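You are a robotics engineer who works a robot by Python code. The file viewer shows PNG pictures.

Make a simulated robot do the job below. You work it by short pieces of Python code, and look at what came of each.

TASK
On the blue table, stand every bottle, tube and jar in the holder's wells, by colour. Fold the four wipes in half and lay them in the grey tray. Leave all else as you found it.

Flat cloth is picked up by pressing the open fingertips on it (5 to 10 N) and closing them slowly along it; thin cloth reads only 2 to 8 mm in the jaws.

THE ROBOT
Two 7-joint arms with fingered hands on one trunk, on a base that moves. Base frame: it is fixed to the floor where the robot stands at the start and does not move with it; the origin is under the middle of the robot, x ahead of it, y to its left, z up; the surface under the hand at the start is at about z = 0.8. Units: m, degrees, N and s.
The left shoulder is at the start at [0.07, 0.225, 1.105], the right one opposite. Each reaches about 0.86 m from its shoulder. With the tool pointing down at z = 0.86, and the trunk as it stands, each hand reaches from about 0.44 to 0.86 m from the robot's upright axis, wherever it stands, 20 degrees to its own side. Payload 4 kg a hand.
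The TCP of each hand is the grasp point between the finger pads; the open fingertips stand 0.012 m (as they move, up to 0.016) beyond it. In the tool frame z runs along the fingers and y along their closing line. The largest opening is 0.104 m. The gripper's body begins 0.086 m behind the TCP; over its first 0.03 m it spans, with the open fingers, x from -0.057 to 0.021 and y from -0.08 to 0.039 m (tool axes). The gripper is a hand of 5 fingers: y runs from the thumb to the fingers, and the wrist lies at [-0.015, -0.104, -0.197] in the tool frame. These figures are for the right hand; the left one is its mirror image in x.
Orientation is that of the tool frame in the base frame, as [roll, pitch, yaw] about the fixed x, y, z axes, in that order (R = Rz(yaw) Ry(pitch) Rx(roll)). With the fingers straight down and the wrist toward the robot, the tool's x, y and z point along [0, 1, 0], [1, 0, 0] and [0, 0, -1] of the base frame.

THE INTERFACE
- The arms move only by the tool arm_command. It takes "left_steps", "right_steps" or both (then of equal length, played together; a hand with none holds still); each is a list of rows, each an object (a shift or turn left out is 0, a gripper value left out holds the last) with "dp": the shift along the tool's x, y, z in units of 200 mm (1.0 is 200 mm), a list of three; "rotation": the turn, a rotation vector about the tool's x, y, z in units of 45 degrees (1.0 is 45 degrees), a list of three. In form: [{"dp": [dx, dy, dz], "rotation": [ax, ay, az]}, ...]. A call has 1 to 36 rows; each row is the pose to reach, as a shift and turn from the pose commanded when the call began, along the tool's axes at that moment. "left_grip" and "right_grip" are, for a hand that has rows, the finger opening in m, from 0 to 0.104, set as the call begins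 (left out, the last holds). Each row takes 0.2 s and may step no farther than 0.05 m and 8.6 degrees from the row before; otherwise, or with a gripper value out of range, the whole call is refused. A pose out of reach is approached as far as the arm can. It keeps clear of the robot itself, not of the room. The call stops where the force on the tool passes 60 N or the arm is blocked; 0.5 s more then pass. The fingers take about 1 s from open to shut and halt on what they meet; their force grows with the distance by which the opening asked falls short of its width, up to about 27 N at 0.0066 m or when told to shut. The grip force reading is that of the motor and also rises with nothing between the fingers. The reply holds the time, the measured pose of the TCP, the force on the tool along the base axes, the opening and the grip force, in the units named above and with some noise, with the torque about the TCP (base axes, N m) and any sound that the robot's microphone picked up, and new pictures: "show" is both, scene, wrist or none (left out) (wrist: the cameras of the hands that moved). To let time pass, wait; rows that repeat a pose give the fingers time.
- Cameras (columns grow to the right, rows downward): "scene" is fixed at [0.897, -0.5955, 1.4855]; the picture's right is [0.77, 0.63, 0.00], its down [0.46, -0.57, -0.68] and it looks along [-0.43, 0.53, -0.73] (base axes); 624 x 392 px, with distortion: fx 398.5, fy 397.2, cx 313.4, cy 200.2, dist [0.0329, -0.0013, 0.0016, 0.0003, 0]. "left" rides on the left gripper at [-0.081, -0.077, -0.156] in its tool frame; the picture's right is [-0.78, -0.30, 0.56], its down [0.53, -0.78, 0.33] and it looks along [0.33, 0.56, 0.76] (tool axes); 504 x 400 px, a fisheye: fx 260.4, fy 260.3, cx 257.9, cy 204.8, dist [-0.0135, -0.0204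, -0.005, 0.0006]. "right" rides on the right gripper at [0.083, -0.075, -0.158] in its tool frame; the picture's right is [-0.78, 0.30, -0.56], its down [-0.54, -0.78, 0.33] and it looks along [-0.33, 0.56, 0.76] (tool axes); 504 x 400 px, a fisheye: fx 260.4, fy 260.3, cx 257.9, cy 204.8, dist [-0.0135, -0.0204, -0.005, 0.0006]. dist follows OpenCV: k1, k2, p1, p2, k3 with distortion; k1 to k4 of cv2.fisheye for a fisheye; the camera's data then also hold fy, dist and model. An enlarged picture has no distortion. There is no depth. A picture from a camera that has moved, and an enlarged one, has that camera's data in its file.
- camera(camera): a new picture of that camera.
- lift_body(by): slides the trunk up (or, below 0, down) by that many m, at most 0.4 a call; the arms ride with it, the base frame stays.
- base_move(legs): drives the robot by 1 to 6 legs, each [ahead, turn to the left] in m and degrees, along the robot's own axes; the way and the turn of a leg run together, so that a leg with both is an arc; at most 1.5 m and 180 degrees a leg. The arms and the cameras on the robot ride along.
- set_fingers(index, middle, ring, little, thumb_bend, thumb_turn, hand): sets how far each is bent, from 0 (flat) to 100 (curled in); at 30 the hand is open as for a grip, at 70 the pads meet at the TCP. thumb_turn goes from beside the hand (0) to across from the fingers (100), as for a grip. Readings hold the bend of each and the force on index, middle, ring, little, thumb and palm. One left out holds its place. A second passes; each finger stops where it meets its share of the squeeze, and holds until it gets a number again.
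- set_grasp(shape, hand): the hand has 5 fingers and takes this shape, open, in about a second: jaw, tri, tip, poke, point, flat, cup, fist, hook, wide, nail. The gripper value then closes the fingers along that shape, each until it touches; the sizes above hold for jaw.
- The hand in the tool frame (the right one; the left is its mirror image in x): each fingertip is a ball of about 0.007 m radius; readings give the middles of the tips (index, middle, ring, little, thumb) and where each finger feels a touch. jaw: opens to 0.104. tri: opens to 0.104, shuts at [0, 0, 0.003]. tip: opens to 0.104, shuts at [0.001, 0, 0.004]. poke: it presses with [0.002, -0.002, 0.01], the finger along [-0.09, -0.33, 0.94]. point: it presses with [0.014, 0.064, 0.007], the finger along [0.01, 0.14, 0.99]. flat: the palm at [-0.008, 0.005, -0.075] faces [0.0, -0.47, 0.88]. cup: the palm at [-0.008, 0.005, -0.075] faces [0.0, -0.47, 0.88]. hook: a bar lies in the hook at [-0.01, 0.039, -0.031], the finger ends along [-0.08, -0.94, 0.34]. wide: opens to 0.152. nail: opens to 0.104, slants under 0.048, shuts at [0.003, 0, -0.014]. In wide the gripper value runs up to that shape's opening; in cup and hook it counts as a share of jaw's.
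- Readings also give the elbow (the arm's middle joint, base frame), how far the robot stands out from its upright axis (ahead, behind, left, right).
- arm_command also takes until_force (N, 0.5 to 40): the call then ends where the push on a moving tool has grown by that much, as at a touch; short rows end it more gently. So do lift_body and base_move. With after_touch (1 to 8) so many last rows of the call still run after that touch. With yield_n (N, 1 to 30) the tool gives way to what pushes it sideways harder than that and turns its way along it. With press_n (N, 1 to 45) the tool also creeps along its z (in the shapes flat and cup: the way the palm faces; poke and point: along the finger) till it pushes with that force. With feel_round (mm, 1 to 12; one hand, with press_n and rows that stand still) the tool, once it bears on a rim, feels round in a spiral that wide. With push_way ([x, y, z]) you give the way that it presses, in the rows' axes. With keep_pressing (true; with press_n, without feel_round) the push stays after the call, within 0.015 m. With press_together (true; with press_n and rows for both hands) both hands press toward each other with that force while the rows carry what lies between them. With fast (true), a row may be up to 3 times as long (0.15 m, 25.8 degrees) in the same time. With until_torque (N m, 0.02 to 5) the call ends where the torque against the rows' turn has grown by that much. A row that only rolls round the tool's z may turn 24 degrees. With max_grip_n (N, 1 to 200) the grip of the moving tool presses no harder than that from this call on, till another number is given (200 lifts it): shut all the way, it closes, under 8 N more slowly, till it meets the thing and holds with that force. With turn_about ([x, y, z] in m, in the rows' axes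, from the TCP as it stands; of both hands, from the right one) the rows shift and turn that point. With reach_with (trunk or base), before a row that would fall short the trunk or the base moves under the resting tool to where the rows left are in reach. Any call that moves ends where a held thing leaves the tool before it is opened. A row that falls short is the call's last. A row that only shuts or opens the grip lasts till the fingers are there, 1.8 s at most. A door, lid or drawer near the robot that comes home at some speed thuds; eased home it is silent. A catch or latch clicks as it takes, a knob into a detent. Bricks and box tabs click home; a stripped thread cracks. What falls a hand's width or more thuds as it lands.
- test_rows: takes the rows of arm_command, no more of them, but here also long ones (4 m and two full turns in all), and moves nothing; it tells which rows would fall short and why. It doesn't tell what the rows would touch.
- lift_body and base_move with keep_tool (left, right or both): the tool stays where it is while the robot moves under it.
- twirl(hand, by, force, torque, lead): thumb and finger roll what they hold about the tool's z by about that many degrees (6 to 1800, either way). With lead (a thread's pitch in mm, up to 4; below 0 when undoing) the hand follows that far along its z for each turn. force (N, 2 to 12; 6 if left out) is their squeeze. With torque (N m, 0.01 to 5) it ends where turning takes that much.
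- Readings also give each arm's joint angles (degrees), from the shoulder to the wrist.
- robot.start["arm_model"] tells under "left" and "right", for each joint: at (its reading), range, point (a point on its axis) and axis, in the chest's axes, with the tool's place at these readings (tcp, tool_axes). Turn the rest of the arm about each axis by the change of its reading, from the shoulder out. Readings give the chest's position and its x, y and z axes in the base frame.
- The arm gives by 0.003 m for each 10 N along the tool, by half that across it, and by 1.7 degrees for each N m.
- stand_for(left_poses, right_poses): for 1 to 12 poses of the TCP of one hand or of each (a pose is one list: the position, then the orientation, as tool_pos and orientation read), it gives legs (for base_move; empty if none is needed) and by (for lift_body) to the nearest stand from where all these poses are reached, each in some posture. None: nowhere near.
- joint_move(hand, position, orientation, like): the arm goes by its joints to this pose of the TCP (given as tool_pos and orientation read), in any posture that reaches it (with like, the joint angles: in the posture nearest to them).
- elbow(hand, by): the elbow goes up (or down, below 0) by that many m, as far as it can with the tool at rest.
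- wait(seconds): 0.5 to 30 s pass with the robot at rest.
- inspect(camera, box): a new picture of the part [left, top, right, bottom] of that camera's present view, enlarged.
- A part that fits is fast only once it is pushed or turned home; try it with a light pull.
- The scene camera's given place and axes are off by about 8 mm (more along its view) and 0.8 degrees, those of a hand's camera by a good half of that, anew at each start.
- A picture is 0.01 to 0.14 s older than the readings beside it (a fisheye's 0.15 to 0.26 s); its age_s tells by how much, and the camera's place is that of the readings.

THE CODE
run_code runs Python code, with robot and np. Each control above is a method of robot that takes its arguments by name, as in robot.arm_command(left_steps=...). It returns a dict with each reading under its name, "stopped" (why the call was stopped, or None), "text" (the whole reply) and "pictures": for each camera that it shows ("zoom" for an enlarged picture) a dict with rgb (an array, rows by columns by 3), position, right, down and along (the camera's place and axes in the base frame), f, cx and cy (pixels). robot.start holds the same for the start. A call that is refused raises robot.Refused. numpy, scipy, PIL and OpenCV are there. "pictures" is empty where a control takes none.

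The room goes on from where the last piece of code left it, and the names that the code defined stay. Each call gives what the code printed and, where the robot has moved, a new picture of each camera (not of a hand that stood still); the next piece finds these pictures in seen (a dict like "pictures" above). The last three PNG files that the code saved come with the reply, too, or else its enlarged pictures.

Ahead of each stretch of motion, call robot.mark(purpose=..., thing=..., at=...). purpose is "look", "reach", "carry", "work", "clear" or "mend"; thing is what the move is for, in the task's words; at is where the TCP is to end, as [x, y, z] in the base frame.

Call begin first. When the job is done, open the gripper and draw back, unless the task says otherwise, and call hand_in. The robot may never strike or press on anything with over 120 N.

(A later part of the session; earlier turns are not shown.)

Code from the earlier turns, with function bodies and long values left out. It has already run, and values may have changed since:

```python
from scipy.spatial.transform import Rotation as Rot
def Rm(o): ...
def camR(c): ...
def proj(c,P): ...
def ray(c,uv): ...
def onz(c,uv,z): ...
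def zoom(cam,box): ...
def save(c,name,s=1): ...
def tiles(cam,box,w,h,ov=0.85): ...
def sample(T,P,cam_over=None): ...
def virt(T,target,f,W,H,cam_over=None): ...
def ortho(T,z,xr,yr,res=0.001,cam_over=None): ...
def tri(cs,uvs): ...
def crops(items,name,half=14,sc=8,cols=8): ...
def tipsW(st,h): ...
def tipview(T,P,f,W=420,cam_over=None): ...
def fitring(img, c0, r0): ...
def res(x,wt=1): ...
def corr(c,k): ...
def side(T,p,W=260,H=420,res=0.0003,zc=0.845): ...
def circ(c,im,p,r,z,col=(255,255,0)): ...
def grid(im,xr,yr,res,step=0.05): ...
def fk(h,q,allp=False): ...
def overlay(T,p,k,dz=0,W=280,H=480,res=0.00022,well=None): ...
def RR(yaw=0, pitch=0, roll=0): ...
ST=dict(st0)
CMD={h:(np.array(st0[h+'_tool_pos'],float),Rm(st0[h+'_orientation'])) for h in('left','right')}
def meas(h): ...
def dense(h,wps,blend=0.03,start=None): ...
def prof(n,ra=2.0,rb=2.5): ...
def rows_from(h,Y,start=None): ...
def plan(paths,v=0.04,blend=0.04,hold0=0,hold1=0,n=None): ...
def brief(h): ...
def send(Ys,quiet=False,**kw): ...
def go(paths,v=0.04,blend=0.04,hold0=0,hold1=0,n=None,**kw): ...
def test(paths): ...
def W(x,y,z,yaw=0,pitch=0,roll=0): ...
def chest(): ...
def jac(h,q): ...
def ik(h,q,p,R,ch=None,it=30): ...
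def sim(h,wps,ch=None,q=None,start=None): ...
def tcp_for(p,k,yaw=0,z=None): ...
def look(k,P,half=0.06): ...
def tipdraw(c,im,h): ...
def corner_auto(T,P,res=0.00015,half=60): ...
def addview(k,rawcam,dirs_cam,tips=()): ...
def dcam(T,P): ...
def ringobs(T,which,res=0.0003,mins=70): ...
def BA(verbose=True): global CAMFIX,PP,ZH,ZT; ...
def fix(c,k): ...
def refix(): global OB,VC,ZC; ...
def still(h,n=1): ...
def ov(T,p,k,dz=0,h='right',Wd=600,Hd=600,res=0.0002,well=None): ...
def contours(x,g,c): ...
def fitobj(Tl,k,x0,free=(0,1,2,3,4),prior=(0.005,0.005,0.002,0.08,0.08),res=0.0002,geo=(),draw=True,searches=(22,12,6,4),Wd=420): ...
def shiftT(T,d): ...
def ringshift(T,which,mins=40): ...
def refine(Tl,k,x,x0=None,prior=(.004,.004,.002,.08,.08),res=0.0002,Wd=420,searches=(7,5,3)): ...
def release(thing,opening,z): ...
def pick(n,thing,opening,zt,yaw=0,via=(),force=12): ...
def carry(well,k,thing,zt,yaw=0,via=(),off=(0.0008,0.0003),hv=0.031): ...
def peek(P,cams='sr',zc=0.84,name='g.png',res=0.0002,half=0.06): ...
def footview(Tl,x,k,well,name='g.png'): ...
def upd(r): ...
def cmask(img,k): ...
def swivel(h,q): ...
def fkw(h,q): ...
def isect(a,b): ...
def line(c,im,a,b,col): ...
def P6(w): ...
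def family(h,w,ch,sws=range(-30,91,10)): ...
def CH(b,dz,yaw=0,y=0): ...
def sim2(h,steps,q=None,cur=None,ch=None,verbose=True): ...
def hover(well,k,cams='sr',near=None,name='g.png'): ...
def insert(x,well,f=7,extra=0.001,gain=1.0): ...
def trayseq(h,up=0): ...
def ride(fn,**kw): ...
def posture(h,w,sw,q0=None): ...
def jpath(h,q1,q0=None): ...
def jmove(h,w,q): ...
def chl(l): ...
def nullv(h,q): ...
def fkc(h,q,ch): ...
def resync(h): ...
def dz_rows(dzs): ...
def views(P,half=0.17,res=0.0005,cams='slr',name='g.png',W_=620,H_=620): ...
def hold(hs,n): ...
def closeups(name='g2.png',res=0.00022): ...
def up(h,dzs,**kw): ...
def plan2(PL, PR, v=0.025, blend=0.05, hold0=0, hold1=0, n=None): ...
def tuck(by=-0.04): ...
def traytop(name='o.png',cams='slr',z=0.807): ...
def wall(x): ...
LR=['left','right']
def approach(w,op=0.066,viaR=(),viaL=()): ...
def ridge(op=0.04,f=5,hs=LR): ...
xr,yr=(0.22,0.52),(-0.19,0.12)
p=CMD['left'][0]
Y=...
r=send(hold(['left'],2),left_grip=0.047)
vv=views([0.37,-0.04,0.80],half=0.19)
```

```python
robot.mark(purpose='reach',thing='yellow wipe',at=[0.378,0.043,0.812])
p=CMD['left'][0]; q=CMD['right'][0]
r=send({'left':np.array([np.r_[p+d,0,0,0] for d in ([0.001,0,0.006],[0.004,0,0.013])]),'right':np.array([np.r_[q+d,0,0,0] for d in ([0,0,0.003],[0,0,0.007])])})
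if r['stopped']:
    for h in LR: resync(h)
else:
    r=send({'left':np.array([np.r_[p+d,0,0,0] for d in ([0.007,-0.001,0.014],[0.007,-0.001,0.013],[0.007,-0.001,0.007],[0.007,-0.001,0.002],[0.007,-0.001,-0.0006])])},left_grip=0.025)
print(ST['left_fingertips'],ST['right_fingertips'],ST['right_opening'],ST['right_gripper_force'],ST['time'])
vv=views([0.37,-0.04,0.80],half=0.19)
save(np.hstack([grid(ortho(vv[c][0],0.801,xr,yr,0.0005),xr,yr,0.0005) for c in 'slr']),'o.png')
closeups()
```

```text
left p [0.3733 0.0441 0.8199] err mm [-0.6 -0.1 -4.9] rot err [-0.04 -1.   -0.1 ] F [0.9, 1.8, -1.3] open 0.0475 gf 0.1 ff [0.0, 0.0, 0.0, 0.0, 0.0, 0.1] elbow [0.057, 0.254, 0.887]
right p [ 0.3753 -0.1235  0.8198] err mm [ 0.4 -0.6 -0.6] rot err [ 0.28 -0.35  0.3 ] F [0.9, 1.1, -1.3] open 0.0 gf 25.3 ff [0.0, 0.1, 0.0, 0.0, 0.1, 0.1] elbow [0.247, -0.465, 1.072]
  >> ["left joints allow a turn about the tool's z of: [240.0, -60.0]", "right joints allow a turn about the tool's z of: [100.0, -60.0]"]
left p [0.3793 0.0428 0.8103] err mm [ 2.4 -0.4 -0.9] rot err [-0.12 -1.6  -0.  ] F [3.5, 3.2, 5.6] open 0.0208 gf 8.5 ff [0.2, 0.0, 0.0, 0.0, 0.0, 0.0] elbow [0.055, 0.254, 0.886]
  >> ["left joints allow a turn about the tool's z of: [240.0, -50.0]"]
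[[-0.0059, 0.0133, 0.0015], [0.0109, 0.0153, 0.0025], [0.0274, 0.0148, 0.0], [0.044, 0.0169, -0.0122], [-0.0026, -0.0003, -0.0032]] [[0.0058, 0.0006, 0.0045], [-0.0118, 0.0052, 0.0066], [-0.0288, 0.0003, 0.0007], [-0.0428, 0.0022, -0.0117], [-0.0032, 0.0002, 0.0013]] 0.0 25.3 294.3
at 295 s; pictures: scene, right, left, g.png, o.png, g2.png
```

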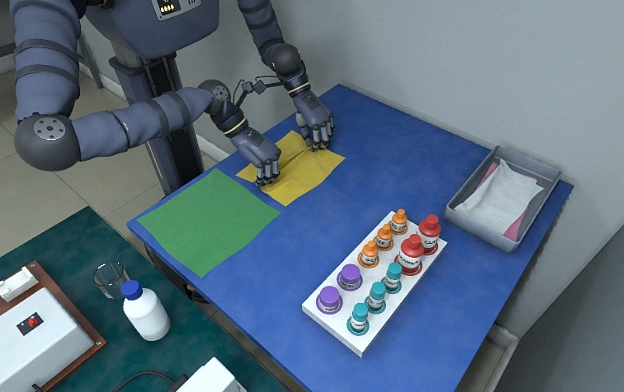

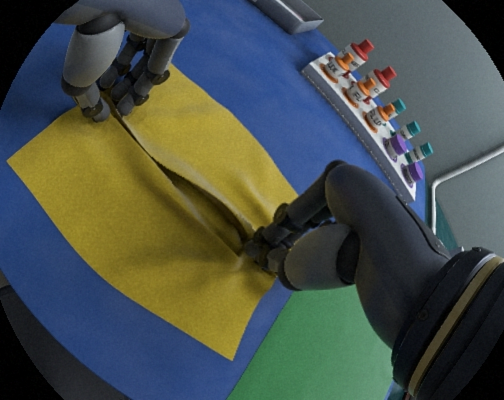

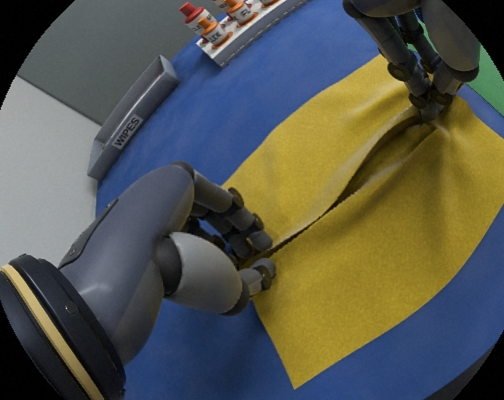

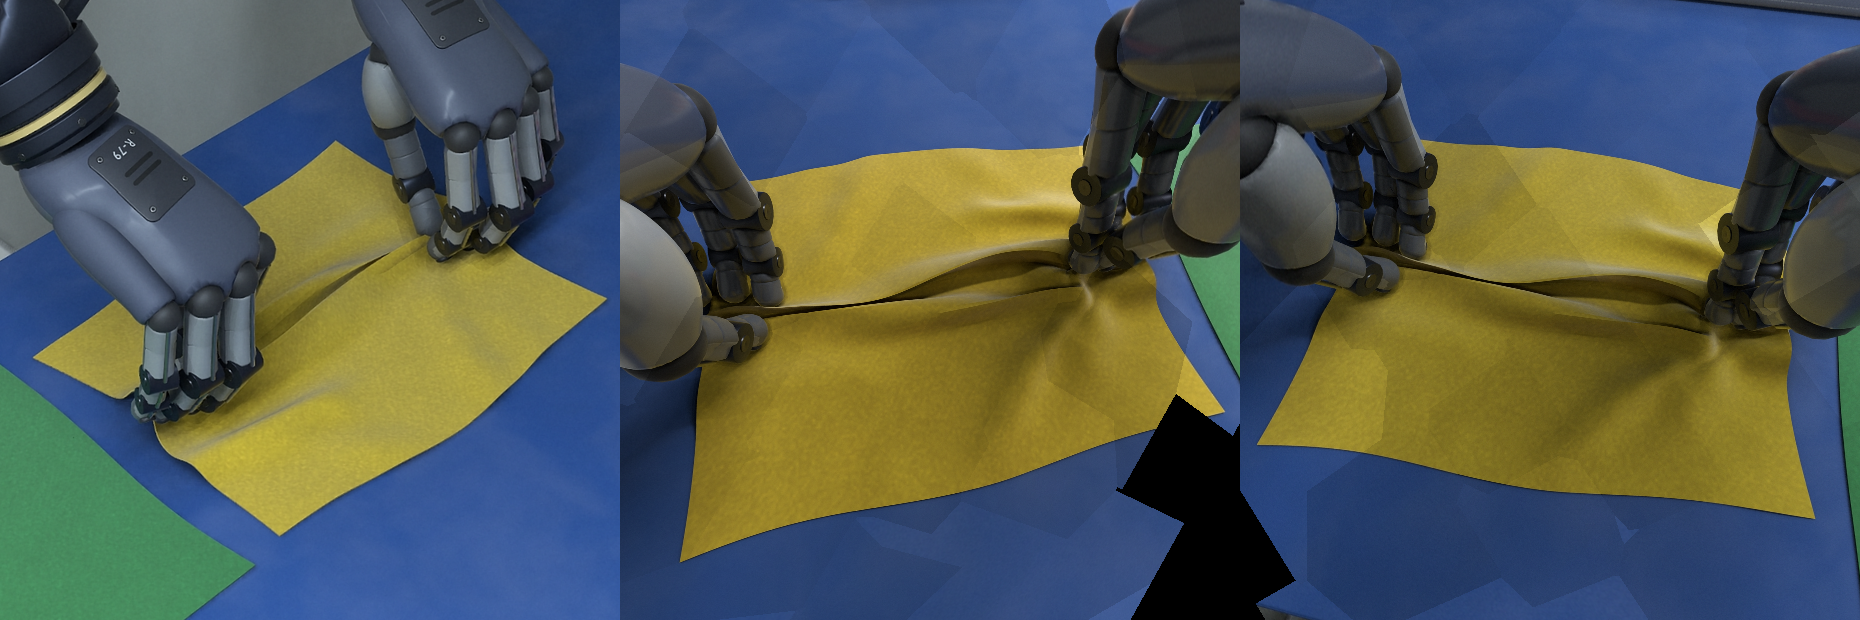

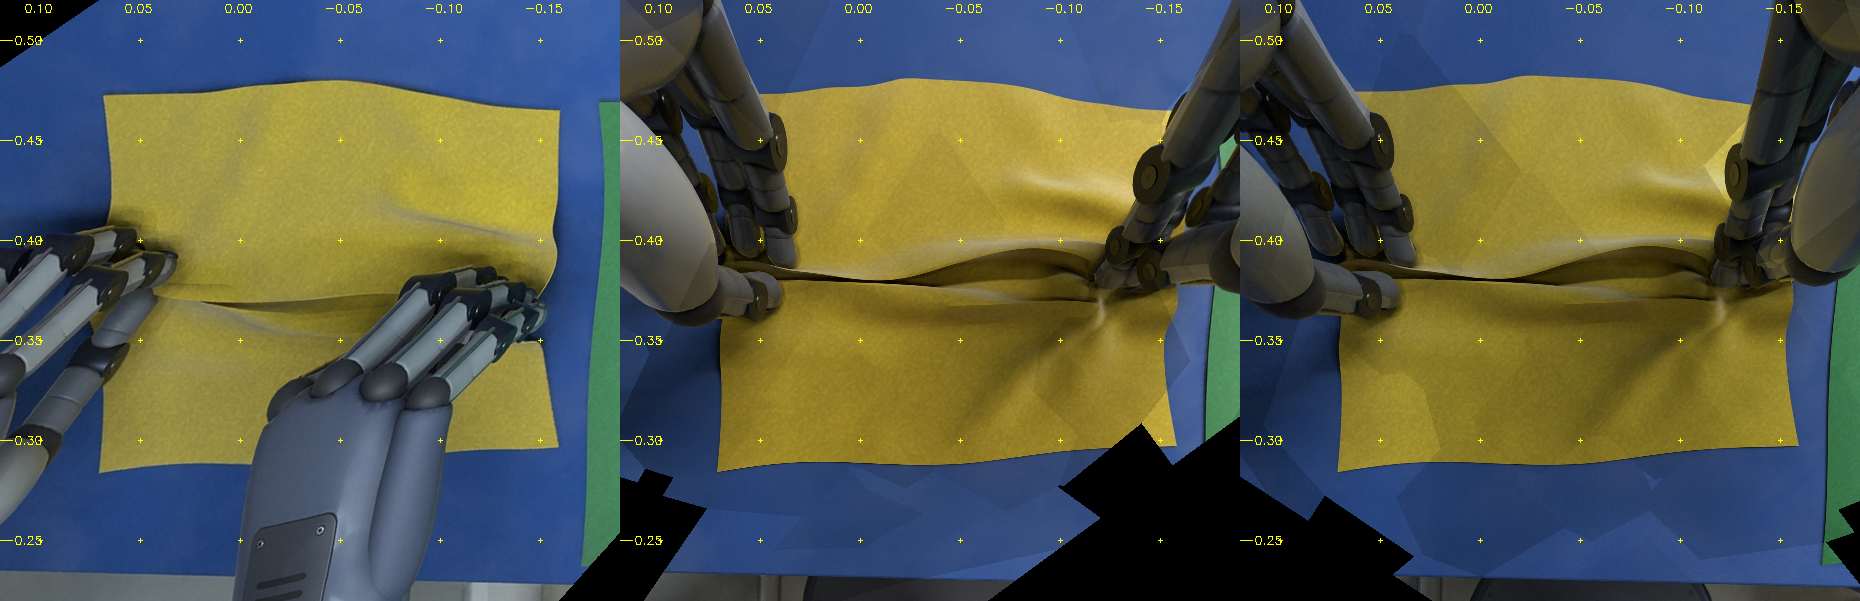

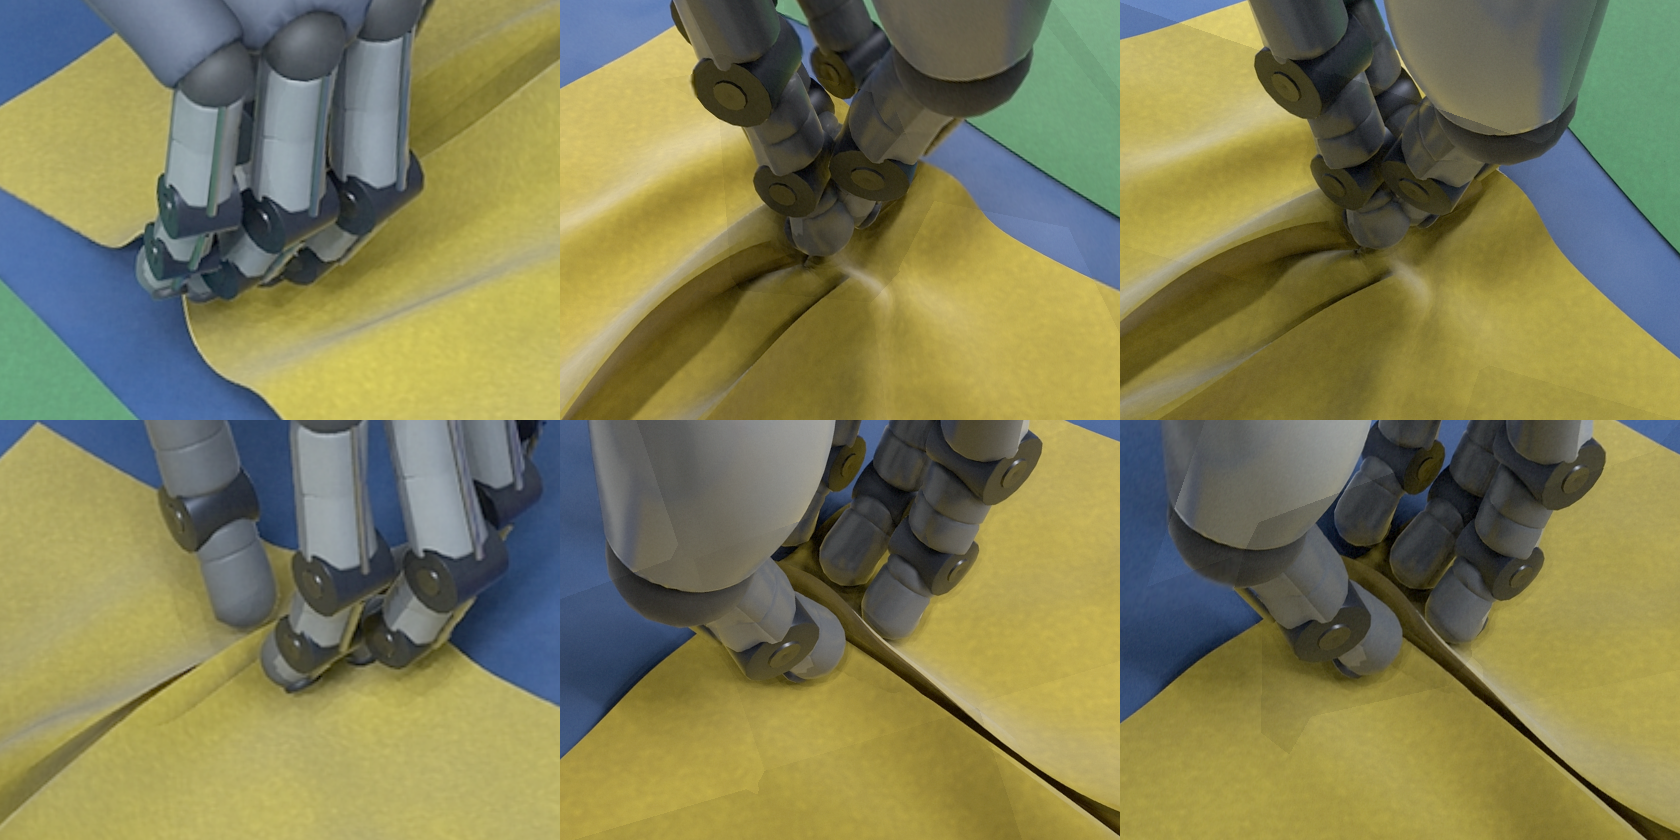

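```python
robot.mark(purpose='work',thing='yellow wipe',at=[0.378,0.043,0.82])
p=CMD['left'][0].copy()
r=send(hold(['left'],3),left_grip=0.0,max_grip_n=25)
print(ST['left_fingertips'],ST['time'])
if r['stopped']: resync('left')
closeups()
```

```text
left p [0.3774 0.0418 0.8116] err mm [ 0.5 -1.4  0.4] rot err [-0.49 -1.34 -0.1 ] F [2.0, 0.8, 8.5] open 0.0053 gf 24.8 ff [0.2, 0.1, 0.0, 0.0, 0.0, 0.0] elbow [0.055, 0.254, 0.886]
  >> ["left joints allow a turn about the tool's z of: [240.0, -50.0]"]
[[-0.0046, 0.0096, 0.0032], [0.0112, 0.0069, 0.0015], [0.0284, 0.0057, 0.0005], [0.0434, 0.0081, -0.0118], [0.0003, -0.0009, 0.0004]] 296.2
at 297 s; pictures: scene, left, g2.png
```

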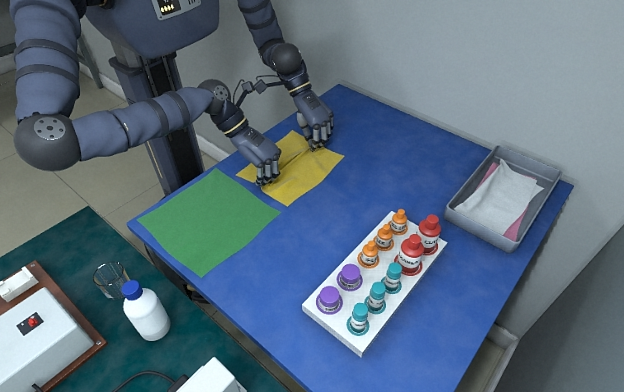

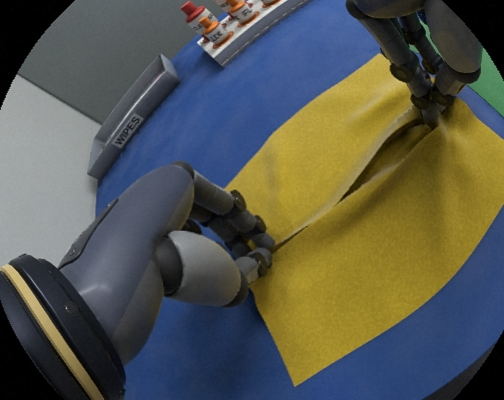

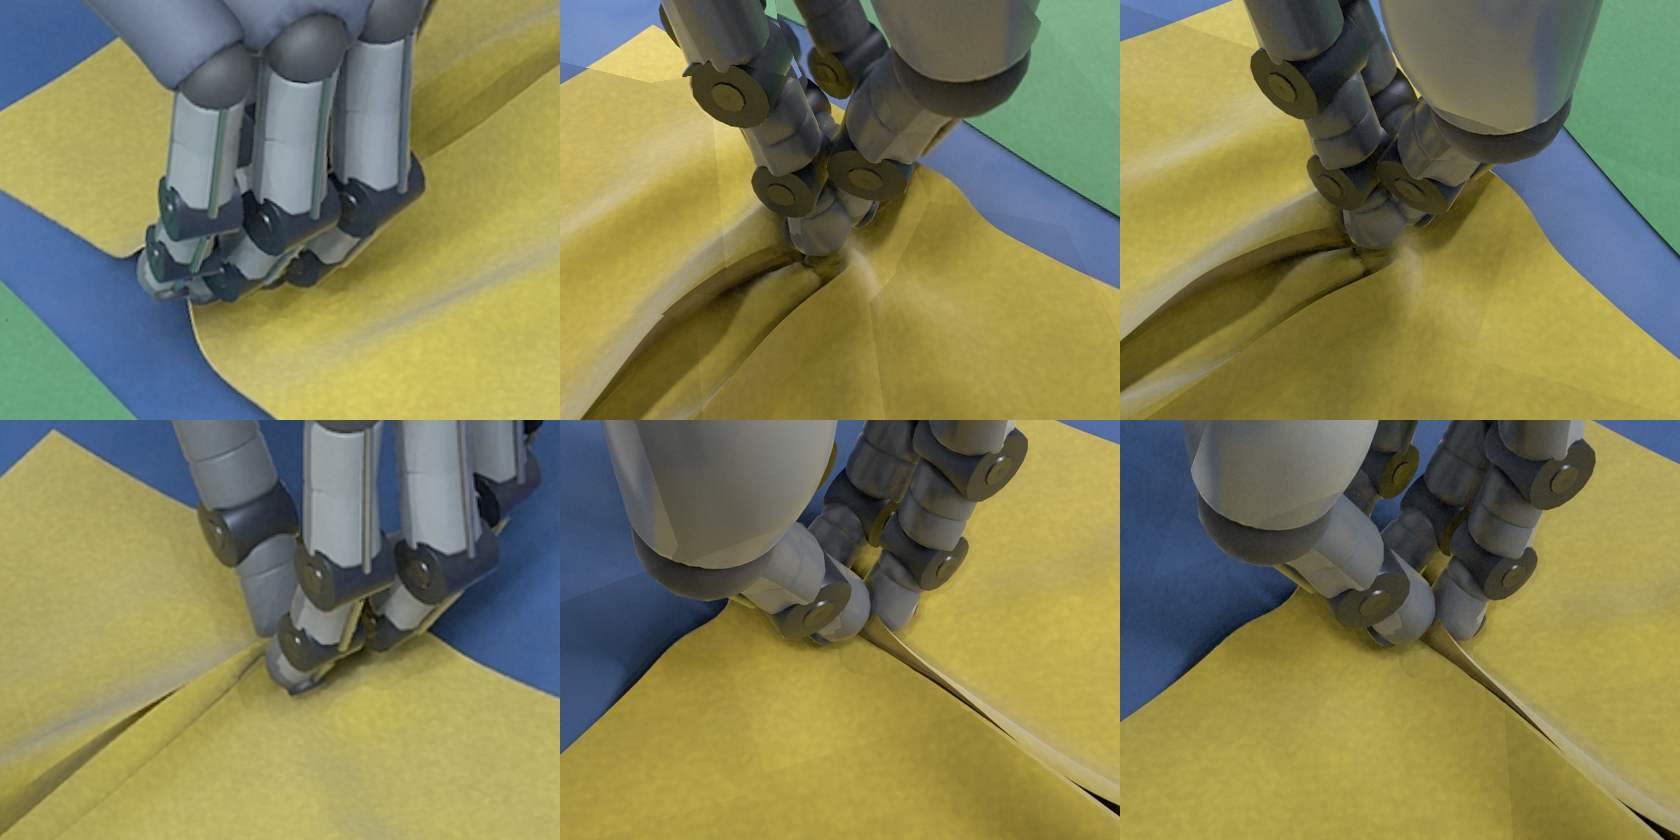

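```python
robot.mark(purpose='carry',thing='yellow wipe',at=[0.376,-0.04,0.835])
p=CMD['left'][0].copy(); q=CMD['right'][0].copy()
r=send({'left':np.array([np.r_[p+[0,0,d],0,0,0] for d in (0.002,0.004,0.008,0.013,0.018,0.022)]),'right':np.array([np.r_[q+[0,0,d],0,0,0] for d in (0.0,0.001,0.003,0.006,0.010,0.012)])})
if r['stopped']:
    for h in LR: resync(h)
print(ST['left_fingertips'],ST['right_fingertips'],ST['time'])
vv=views([0.37,-0.04,0.81],half=0.19)
closeups()
```

```text
left p [0.3764 0.0431 0.8285] err mm [-0.5 -0.1 -4.7] rot err [-0.11 -0.79 -0.1 ] F [1.3, 2.1, -2.2] open 0.004 gf 25.1 ff [0.0, 0.0, 0.1, 0.0, 0.1, 0.0] elbow [0.064, 0.251, 0.887]
right p [ 0.375  -0.1229  0.8317] err mm [ 0.1  0.  -0.7] rot err [ 0.28 -0.35  0.3 ] F [0.8, 1.1, -0.6] open 0.0 gf 24.3 ff [0.1, 0.0, 0.0, 0.2, 0.0, 0.0] elbow [0.249, -0.466, 1.076]
  >> ["left joints allow a turn about the tool's z of: [240.0, -60.0]", "right joints allow a turn about the tool's z of: [90.0, -60.0]"]
[[-0.0092, 0.0105, 0.0036], [0.0101, 0.0057, 0.0024], [0.0281, 0.0031, -0.0003], [0.0414, 0.0064, -0.012], [-0.0027, 0.0001, -0.001]] [[0.0058, 0.0006, 0.0045], [-0.0118, 0.0052, 0.0066], [-0.0288, 0.0003, 0.0007], [-0.0428, 0.0022, -0.0117], [-0.0032, 0.0002, 0.0013]] 298.9
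at 299 s; pictures: scene, right, left, g.png, g2.png
```

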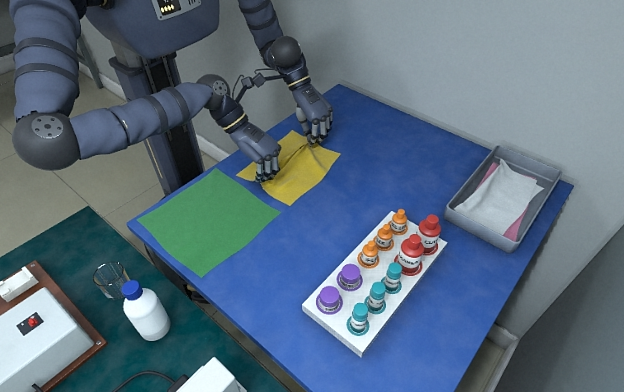

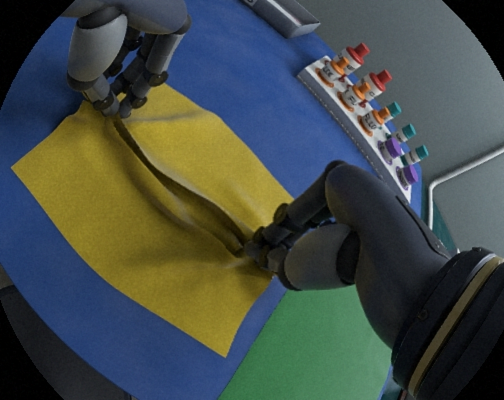

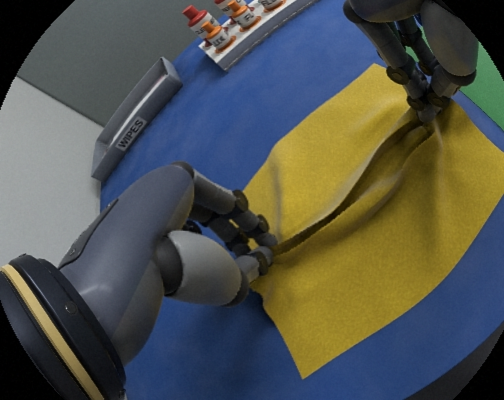

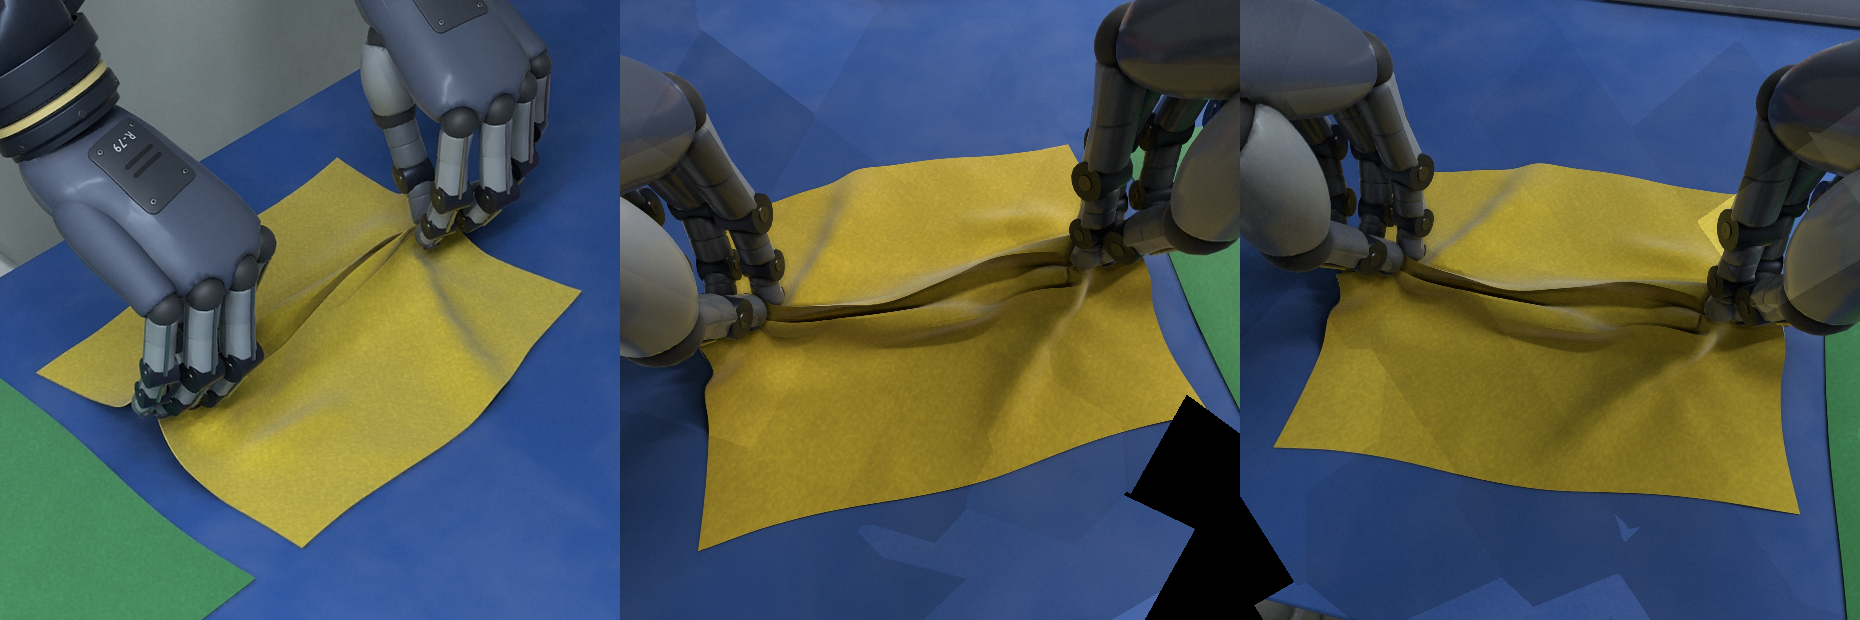

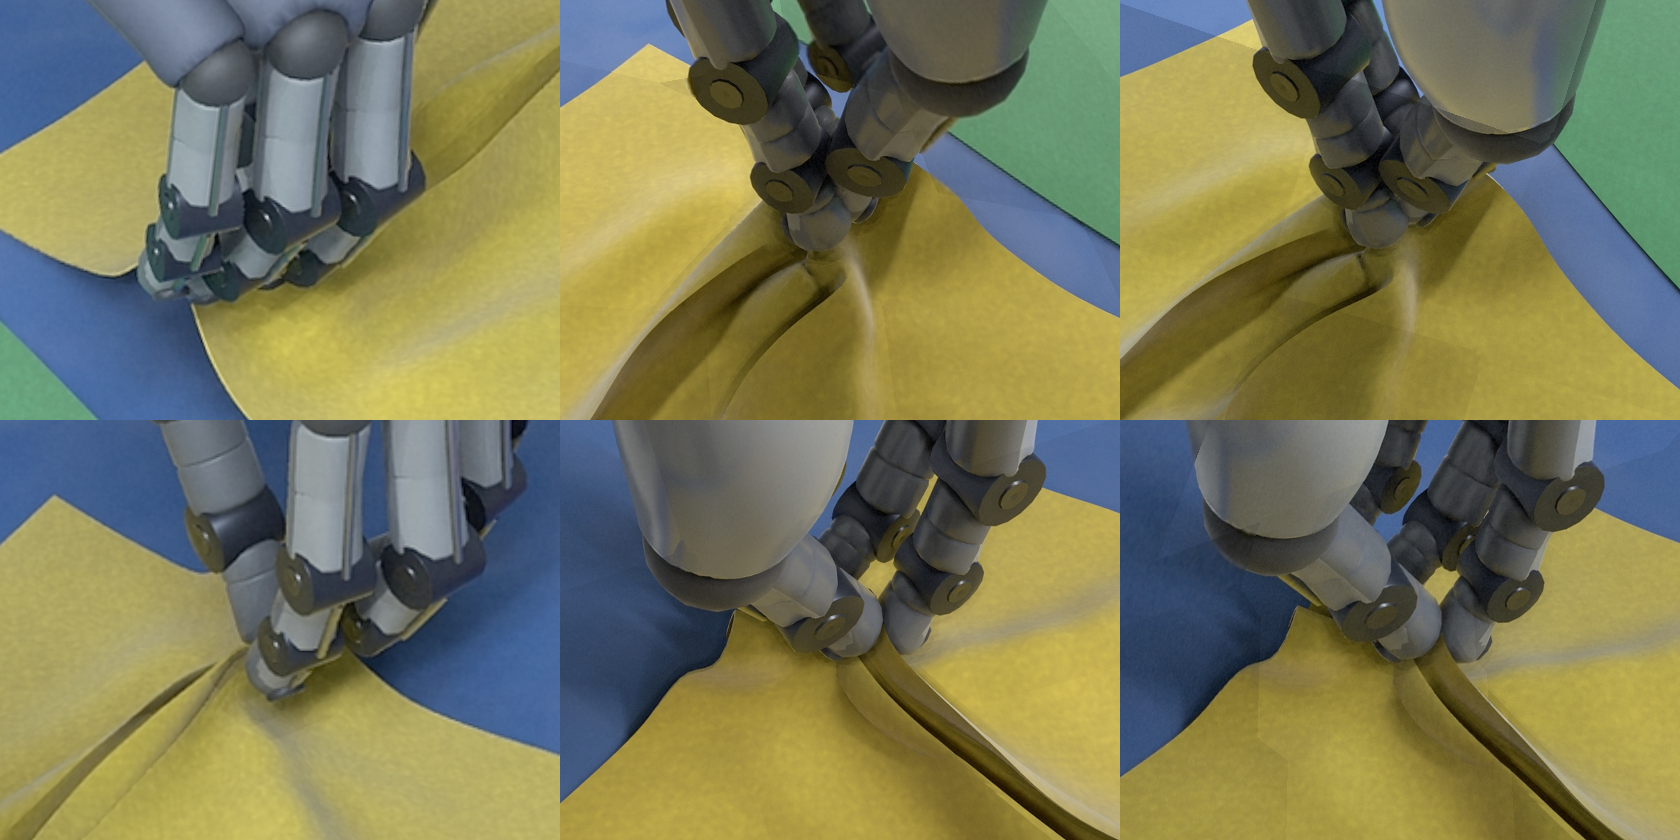

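```python
robot.mark(purpose='carry',thing='yellow wipe',at=[0.69,0.17,0.99])
SL=[W(.378,.046,.905,-8,0),W(.425,.12,.98,-2,7),W(.55,.23,.99,6,20),W(.69,.255,.985,8,35)]
SRr=[W(.377,-.122,.905,12,0),W(.424,-.049,.98,16,8),W(.55,.061,.992,22,24),W(.694,.086,.99,24,42)]
sim2('left',SL); sim2('right',SRr)
def camgap(Y):
    out=[]
    for yl,yr in zip(Y['left'],Y['right']):
        cl=yl[:3]+CMD['left'][1]@Rot.from_rotvec(yl[3:]).as_matrix()@np.array([-0.081,-0.077,-0.156]); cr=yr[:3]+CMD['right'][1]@Rot.from_rotvec(yr[3:]).as_matrix()@np.array([0.083,-0.075,-0.158])
        out.append(np.linalg.norm(cl-cr))
    return np.round(out,3)
Y=plan2(SL,SRr,v=0.025,blend=0.06); print(len(Y['left']),camgap(Y))
```

```text
[0.378 0.046 0.905] q [  15   12  -30  131    3 -103   26] sw 19 e 0.000 elb [0.11 0.24 0.89] wall 0.069 tab 0.041 chest 0.072 lim 12
[0.425 0.12  0.98 ] q [  23   16  -17  133   10 -107   24] sw 21 e 0.000 elb [0.15 0.26 0.92] wall 0.050 tab 0.051 chest 0.074 lim 8
[0.55 0.23 0.99] q [ 26  22  -7 114  11 -81  19] sw 23 e 0.000 elb [0.16 0.3  0.94] wall 0.014 tab 0.073 chest 0.084 lim 12
[0.69  0.255 0.985] q [ 36  17  -9  84   2 -48  19] sw 20 e 0.000 elb [0.21 0.27 0.96] wall 0.017 tab 0.091 chest 0.087 lim 35
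[ 0.377 -0.122  0.905] q [ 69  40 -90 130  33 -83  81] sw 82 e 0.000 elb [ 0.26 -0.47  1.11] wall 0.478 tab 0.240 chest 0.124 lim 14
[ 0.424 -0.049  0.98 ] q [ 77  28 -85 123  36 -85  78] sw 81 e 0.000 elb [ 0.31 -0.41  1.14] wall 0.418 tab 0.267 chest 0.110 lim 15
[0.55  0.061 0.992] q [ 77  12 -87  94  20 -64  73] sw 81 e 0.000 elb [ 0.33 -0.32  1.13] wall 0.335 tab 0.282 chest 0.086 lim 25
[0.694 0.086 0.99 ] q [ 72   1 -84  58  -6 -33  83] sw 77 e 0.000 elb [ 0.32 -0.26  1.1 ] wall 0.327 tab 0.254 chest 0.066 lim 24
23 [0.031 0.031 0.032 0.033 0.035 0.037 0.038 0.041 0.043 0.046 0.048 0.051 0.054 0.056 0.059 0.061 0.063 0.065 0.066 0.068 0.069 0.069 0.069]
at 299 s; pictures: none, as the robot has not moved
```

```python
SL=[W(.378,.046,.905,-8,0),W(.44,.085,.98,-4,9),W(.585,.16,.99,2,24),W(.69,.255,.985,8,35)]
SRr=[W(.377,-.122,.905,12,0),W(.439,-.084,.98,15,10),W(.586,-.009,.992,20,28),W(.694,.086,.99,24,42)]
LAY_L=[W(.947,.255,.905,8,35),W(.90,.255,.885,8,30),W(.85,.255,.875,8,21),W(.825,.255,.86,8,14),W(.812,.255,.848,8,9)]
sim2('left',SL+[(None,[0.25,0,0])]+LAY_L); print(); sim2('right',SRr)
Y=plan2(SL,SRr,v=0.025,blend=0.06); print(len(Y['left']),camgap(Y))
print(ST['left_joint angles'],swivel('left',ST['left_joint angles']))
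```

```text
[0.378 0.046 0.905] q [  15   12  -30  131    3 -103   26] sw 19 e 0.000 elb [0.11 0.24 0.89] wall 0.069 tab 0.041 chest 0.072 lim 12
[0.44  0.085 0.98 ] q [  25   13  -22  130    6 -104   24] sw 21 e 0.000 elb [0.16 0.24 0.92] wall 0.069 tab 0.052 chest 0.073 lim 11
[0.585 0.16  0.99 ] q [ 30  17 -15 108   5 -74  22] sw 23 e 0.000 elb [0.18 0.27 0.94] wall 0.044 tab 0.073 chest 0.077 lim 16
[0.69  0.255 0.985] q [ 36  19 -11  84   2 -48  21] sw 23 e 0.000 elb [0.21 0.28 0.96] wall 0.031 tab 0.094 chest 0.086 lim 39
[0.947 0.255 0.905] q [ 32  16 -11  75  -3 -35  23] sw 21 e 0.000 elb [0.44 0.27 0.95] wall 0.029 tab 0.098 chest 0.084 lim 39
[0.9   0.255 0.885] q [ 26  19 -11  85   0 -43  23] sw 24 e 0.000 elb [0.41 0.28 0.93] wall 0.027 tab 0.082 chest 0.086 lim 41
[0.85  0.255 0.875] q [ 22  22 -10  94   6 -56  22] sw 26 e 0.000 elb [0.39 0.3  0.93] wall 0.010 tab 0.078 chest 0.091 lim 44
[0.825 0.255 0.86 ] q [ 21  23 -10  96  10 -64  21] sw 28 e 0.000 elb [0.39 0.3  0.93] wall 0.004 tab 0.079 chest 0.096 lim 46
[0.812 0.255 0.848] q [ 21  24 -11  95  12 -68  20] sw 28 e 0.000 elb [0.39 0.31 0.93] wall 0.002 tab 0.080 chest 0.097 lim 47

[ 0.377 -0.122  0.905] q [ 69  40 -90 130  33 -83  81] sw 82 e 0.000 elb [ 0.26 -0.47  1.11] wall 0.478 tab 0.240 chest 0.124 lim 14
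[ 0.439 -0.084  0.98 ] q [ 77  34 -85 124  34 -81  77] sw 82 e 0.000 elb [ 0.29 -0.44  1.14] wall 0.453 tab 0.269 chest 0.120 lim 15
[ 0.586 -0.009  0.992] q [ 75  22 -86  96  16 -58  73] sw 81 e 0.000 elb [ 0.31 -0.38  1.12] wall 0.403 tab 0.276 chest 0.101 lim 23
[0.694 0.086 0.99 ] q [ 71   1 -83  58  -6 -33  82] sw 75 e 0.000 elb [ 0.32 -0.26  1.1 ] wall 0.327 tab 0.251 chest 0.065 lim 24
22 [0.031 0.031 0.032 0.034 0.036 0.038 0.041 0.043 0.046 0.048 0.051 0.054 0.056 0.058 0.061 0.062 0.064 0.066 0.067 0.068 0.069 0.069]
[6.9, 15.1, -32.3, 123.9, 0.0, -88.4, 28.2] 19.417092005816794
at 299 s; pictures: none, as the robot has not moved
```

```python
robot.mark(purpose='carry',thing='yellow wipe',at=[0.69,0.16,0.985])
SL=[W(.378,.046,.905,-8,0),W(.44,.085,.975,-4,9),W(.585,.155,.985,2,24),W(.69,.24,.98,8,35)]
SRr=[W(.377,-.122,.905,12,0),W(.439,-.084,.975,15,10),W(.586,-.014,.985,20,28),W(.694,.071,.982,24,42)]
Y=plan2(SL,SRr,v=0.025,blend=0.06)
r=send(Y)
print(ST['left_joint angles'],swivel('left',ST['left_joint angles']))
if not r['stopped']: tuck()
vv=views([0.69,0.155,0.93],half=0.17)
```

```text
left p [0.6882 0.24   0.9783] err mm [-1.8  0.  -1.7] rot err [-0.41 -0.66 -0.1 ] F [0.1, 0.0, -1.2] open 0.0007 gf 24.6 ff [0.1, 0.0, 0.1, 0.0, 0.0, 0.1] elbow [0.205, 0.272, 0.957]
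right p [0.6925 0.0716 0.9844] err mm [-1.5  0.6  2.4] rot err [ 0.31 -0.19  0.3 ] F [0.0, 0.1, -0.5] open 0.0 gf 24.7 ff [0.1, 0.0, 0.1, 0.0, 0.0, 0.0] elbow [0.321, -0.276, 1.09]
  >> ["left joints allow a turn about the tool's z of: [140.0, -150.0]", "right joints allow a turn about the tool's z of: [60.0, -80.0]"]
[34.9, 17.6, -11.7, 85.2, -0.4, -47.1, 23.0] 21.782512215759755
left p [0.6878 0.2399 0.9781] err mm [-2.2 -0.1 -1.9] rot err [-0.4  -0.76 -0.1 ] F [0.3, 0.6, -0.8] open 0.0007 gf 24.9 ff [0.0, 0.0, 0.0, 0.0, 0.1, 0.0] elbow [0.209, 0.2, 0.942]
None [34.0, 3.9, 4.5, 85.3, -1.6, -46.9, 2.8] sw 0.7 [0.78, 0.27, 0.35, 0.31] 304.6
['left hand out of reach, approached as far as the arm can: row 1']
at 308 s; pictures: scene, right, left, g.png
```

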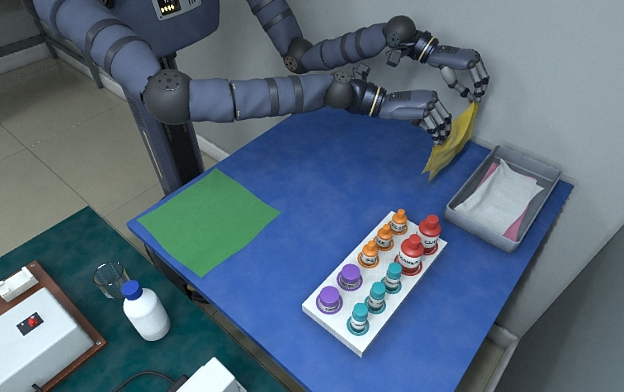

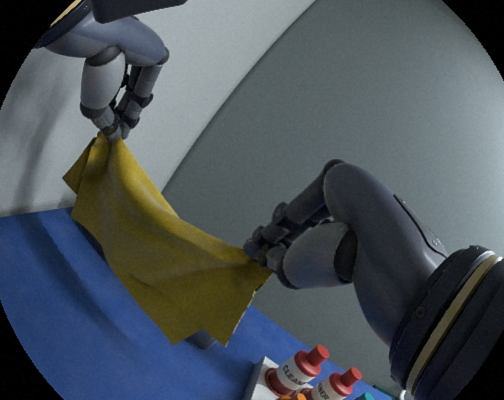

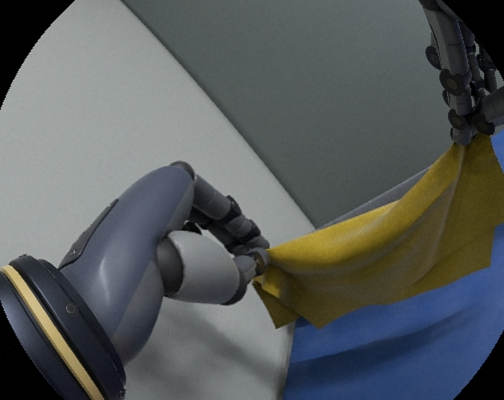

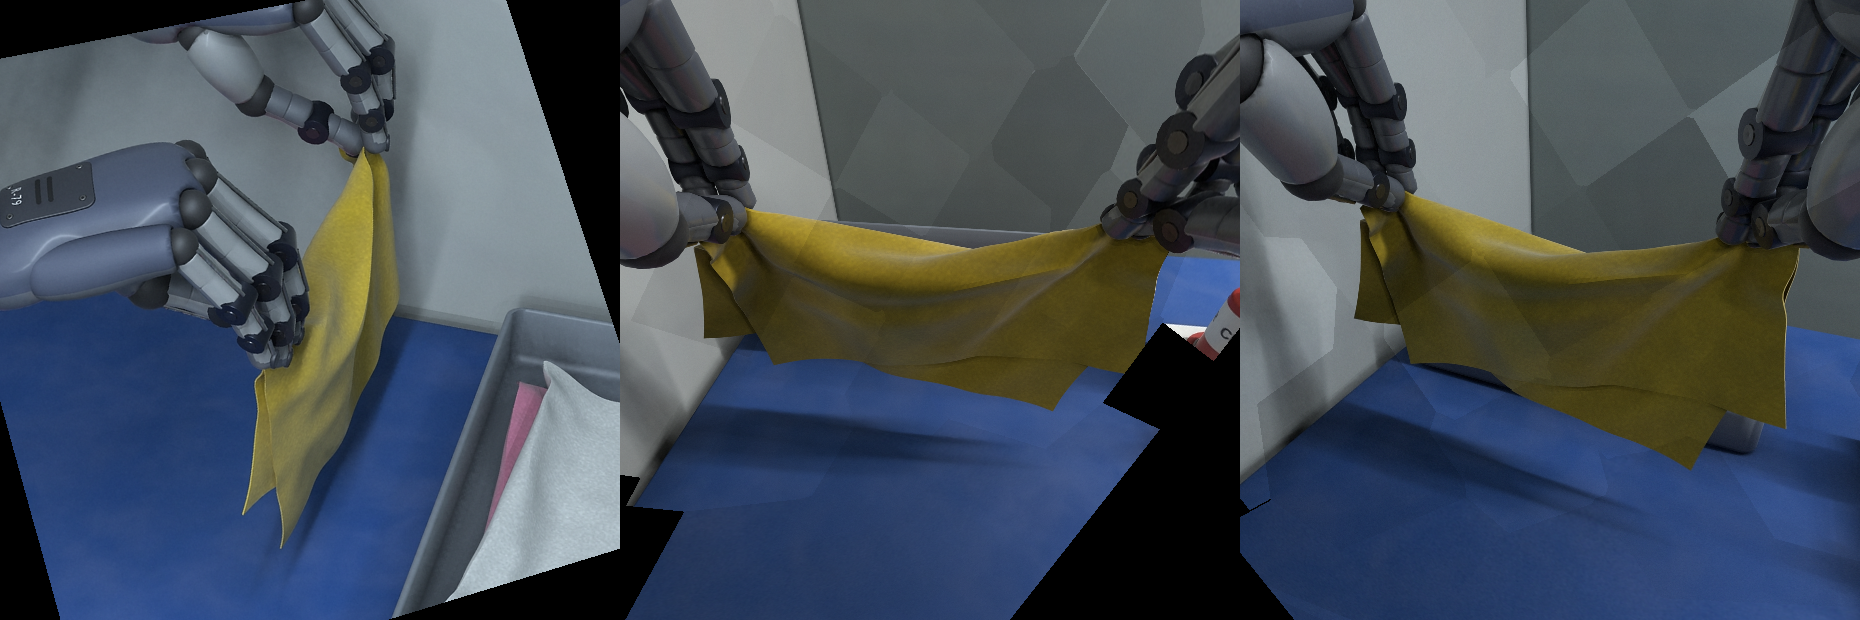

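```python
V={c:vv[c][1] for c in vv}
NR=tri([V['s'],V['r']],[(243,515),(546,429)]); FR=tri([V['s'],V['l'],V['r']],[(282,548),(434,410),(451,469)])
NL=tri([V['l'],V['r']],[(153,363),(170,362)]); FL=tri([V['l'],V['r']],[(84,338),(115,319)])
for n,c in zip(['NR','FR','NL','FL'],[NR,FR,NL,FL]): print(n,c[0].round(3),c[1], 'to R',np.linalg.norm(c[0]-meas('right')[0]).round(3),'to L',np.linalg.norm(c[0]-meas('left')[0]).round(3))
print(np.linalg.norm(NR[0]-FR[0]),np.linalg.norm(NL[0]-FL[0]))
closeups()
```

```text
NR [0.69  0.038 0.892] [0.9, 0.9] to R 0.098 to L 0.219
FR [0.697 0.074 0.842] [1.5, 1.0, 0.6] to R 0.143 to L 0.215
NL [0.705 0.264 0.857] [0.1, 0.1] to R 0.231 to L 0.125
FL [0.694 0.292 0.891] [0.3, 0.3] to R 0.24 to L 0.102
0.06274560997754294 0.04574647735159149
at 314 s; pictures: g2.png
```

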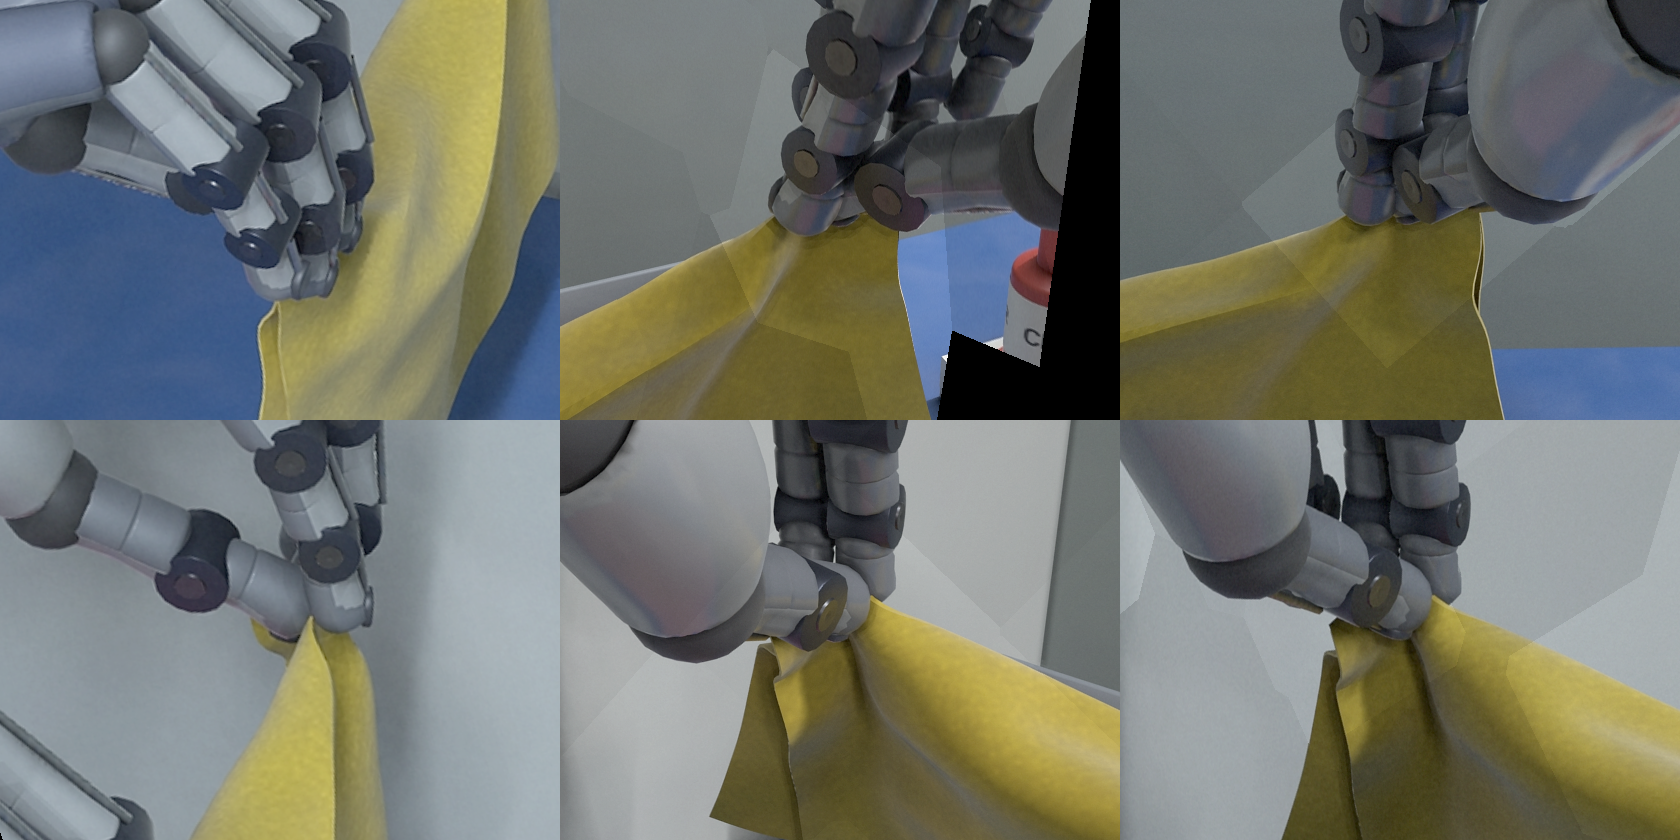

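```python
SL=[W(.56,.236,.955,7,22),W(.45,.232,.872,6,10),W(.385,.23,.832,6,4),W(.37,.23,.825,6,3)]
SRr=[W(.562,.067,.96,23,26),W(.45,.063,.875,22,11),W(.385,.061,.833,22,4),W(.37,.061,.823,22,3)]
sim2('left',SL+[W(.44,.26,.83,6,-10),W(.62,.26,.817,6,-10)]); print(); sim2('right',SRr+[W(.47,.07,.83,22,-10),W(.62,.07,.817,22,-10)])
Y=plan2(SL,SRr,v=0.02,blend=0.05); print(len(Y['left']),camgap(Y))
```

```text
[0.56  0.236 0.955] q [ 21   5   6 110   2 -73   1] sw 3 e 0.000 elb [0.15 0.21 0.91] wall 0.087 tab 0.057 chest 0.061 lim 27
[0.45  0.232 0.872] q [  4   5   8 122   5 -80   0] sw 5 e 0.000 elb [0.05 0.21 0.88] wall 0.086 tab 0.030 chest 0.061 lim 22
[0.385 0.23  0.832] q [ -6   4   9 127   6 -81   0] sw 6 e 0.000 elb [-0.01  0.2   0.87] wall 0.086 tab 0.027 chest 0.060 lim 17
[0.37  0.23  0.825] q [ -9   4  10 129   6 -81   0] sw 7 e 0.000 elb [-0.02  0.2   0.88] wall 0.087 tab 0.028 chest 0.060 lim 15
[0.44 0.26 0.83] q [ 13   9   9 109   9 -96  -1] sw 7 e 0.000 elb [0.1  0.23 0.89] wall 0.050 tab 0.028 chest 0.064 lim 19
[0.62  0.26  0.817] q [ 43   8   3  59   5 -76  -2] sw 4 e 0.000 elb [0.25 0.23 0.98] wall 0.046 tab 0.050 chest 0.070 lim 21

[0.562 0.067 0.96 ] q [ 72  11 -88  90  13 -59  74] sw 79 e 0.000 elb [ 0.32 -0.32  1.1 ] wall 0.334 tab 0.249 chest 0.074 lim 29
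[0.45  0.063 0.875] q [ 66  10 -92 100  19 -73  77] sw 76 e 0.000 elb [ 0.31 -0.31  1.07] wall 0.322 tab 0.220 chest 0.079 lim 33
[0.385 0.061 0.833] q [ 61   9 -95 103  20 -78  79] sw 73 e 0.000 elb [ 0.3  -0.31  1.04] wall 0.316 tab 0.196 chest 0.075 lim 32
[0.37  0.061 0.823] q [ 60   9 -96 104  19 -79  80] sw 72 e 0.000 elb [ 0.29 -0.3   1.04] wall 0.315 tab 0.189 chest 0.074 lim 32
[0.47 0.07 0.83] q [ 67   2 -88  76  45 -70  58] sw 75 e 0.000 elb [ 0.32 -0.26  1.08] wall 0.286 tab 0.199 chest 0.064 lim 25
[0.62  0.07  0.817] q [ 72 -23 -89   9  72 -49  15] sw 80 e 0.010 elb [ 0.29 -0.13  1.11] wall 0.283 tab 0.231 chest 0.022 lim 0
21 [0.07  0.069 0.068 0.067 0.066 0.065 0.063 0.062 0.061 0.059 0.058 0.057 0.055 0.053 0.052 0.051 0.049 0.048 0.047 0.047 0.047]
at 314 s; pictures: none, as the robot has not moved
```

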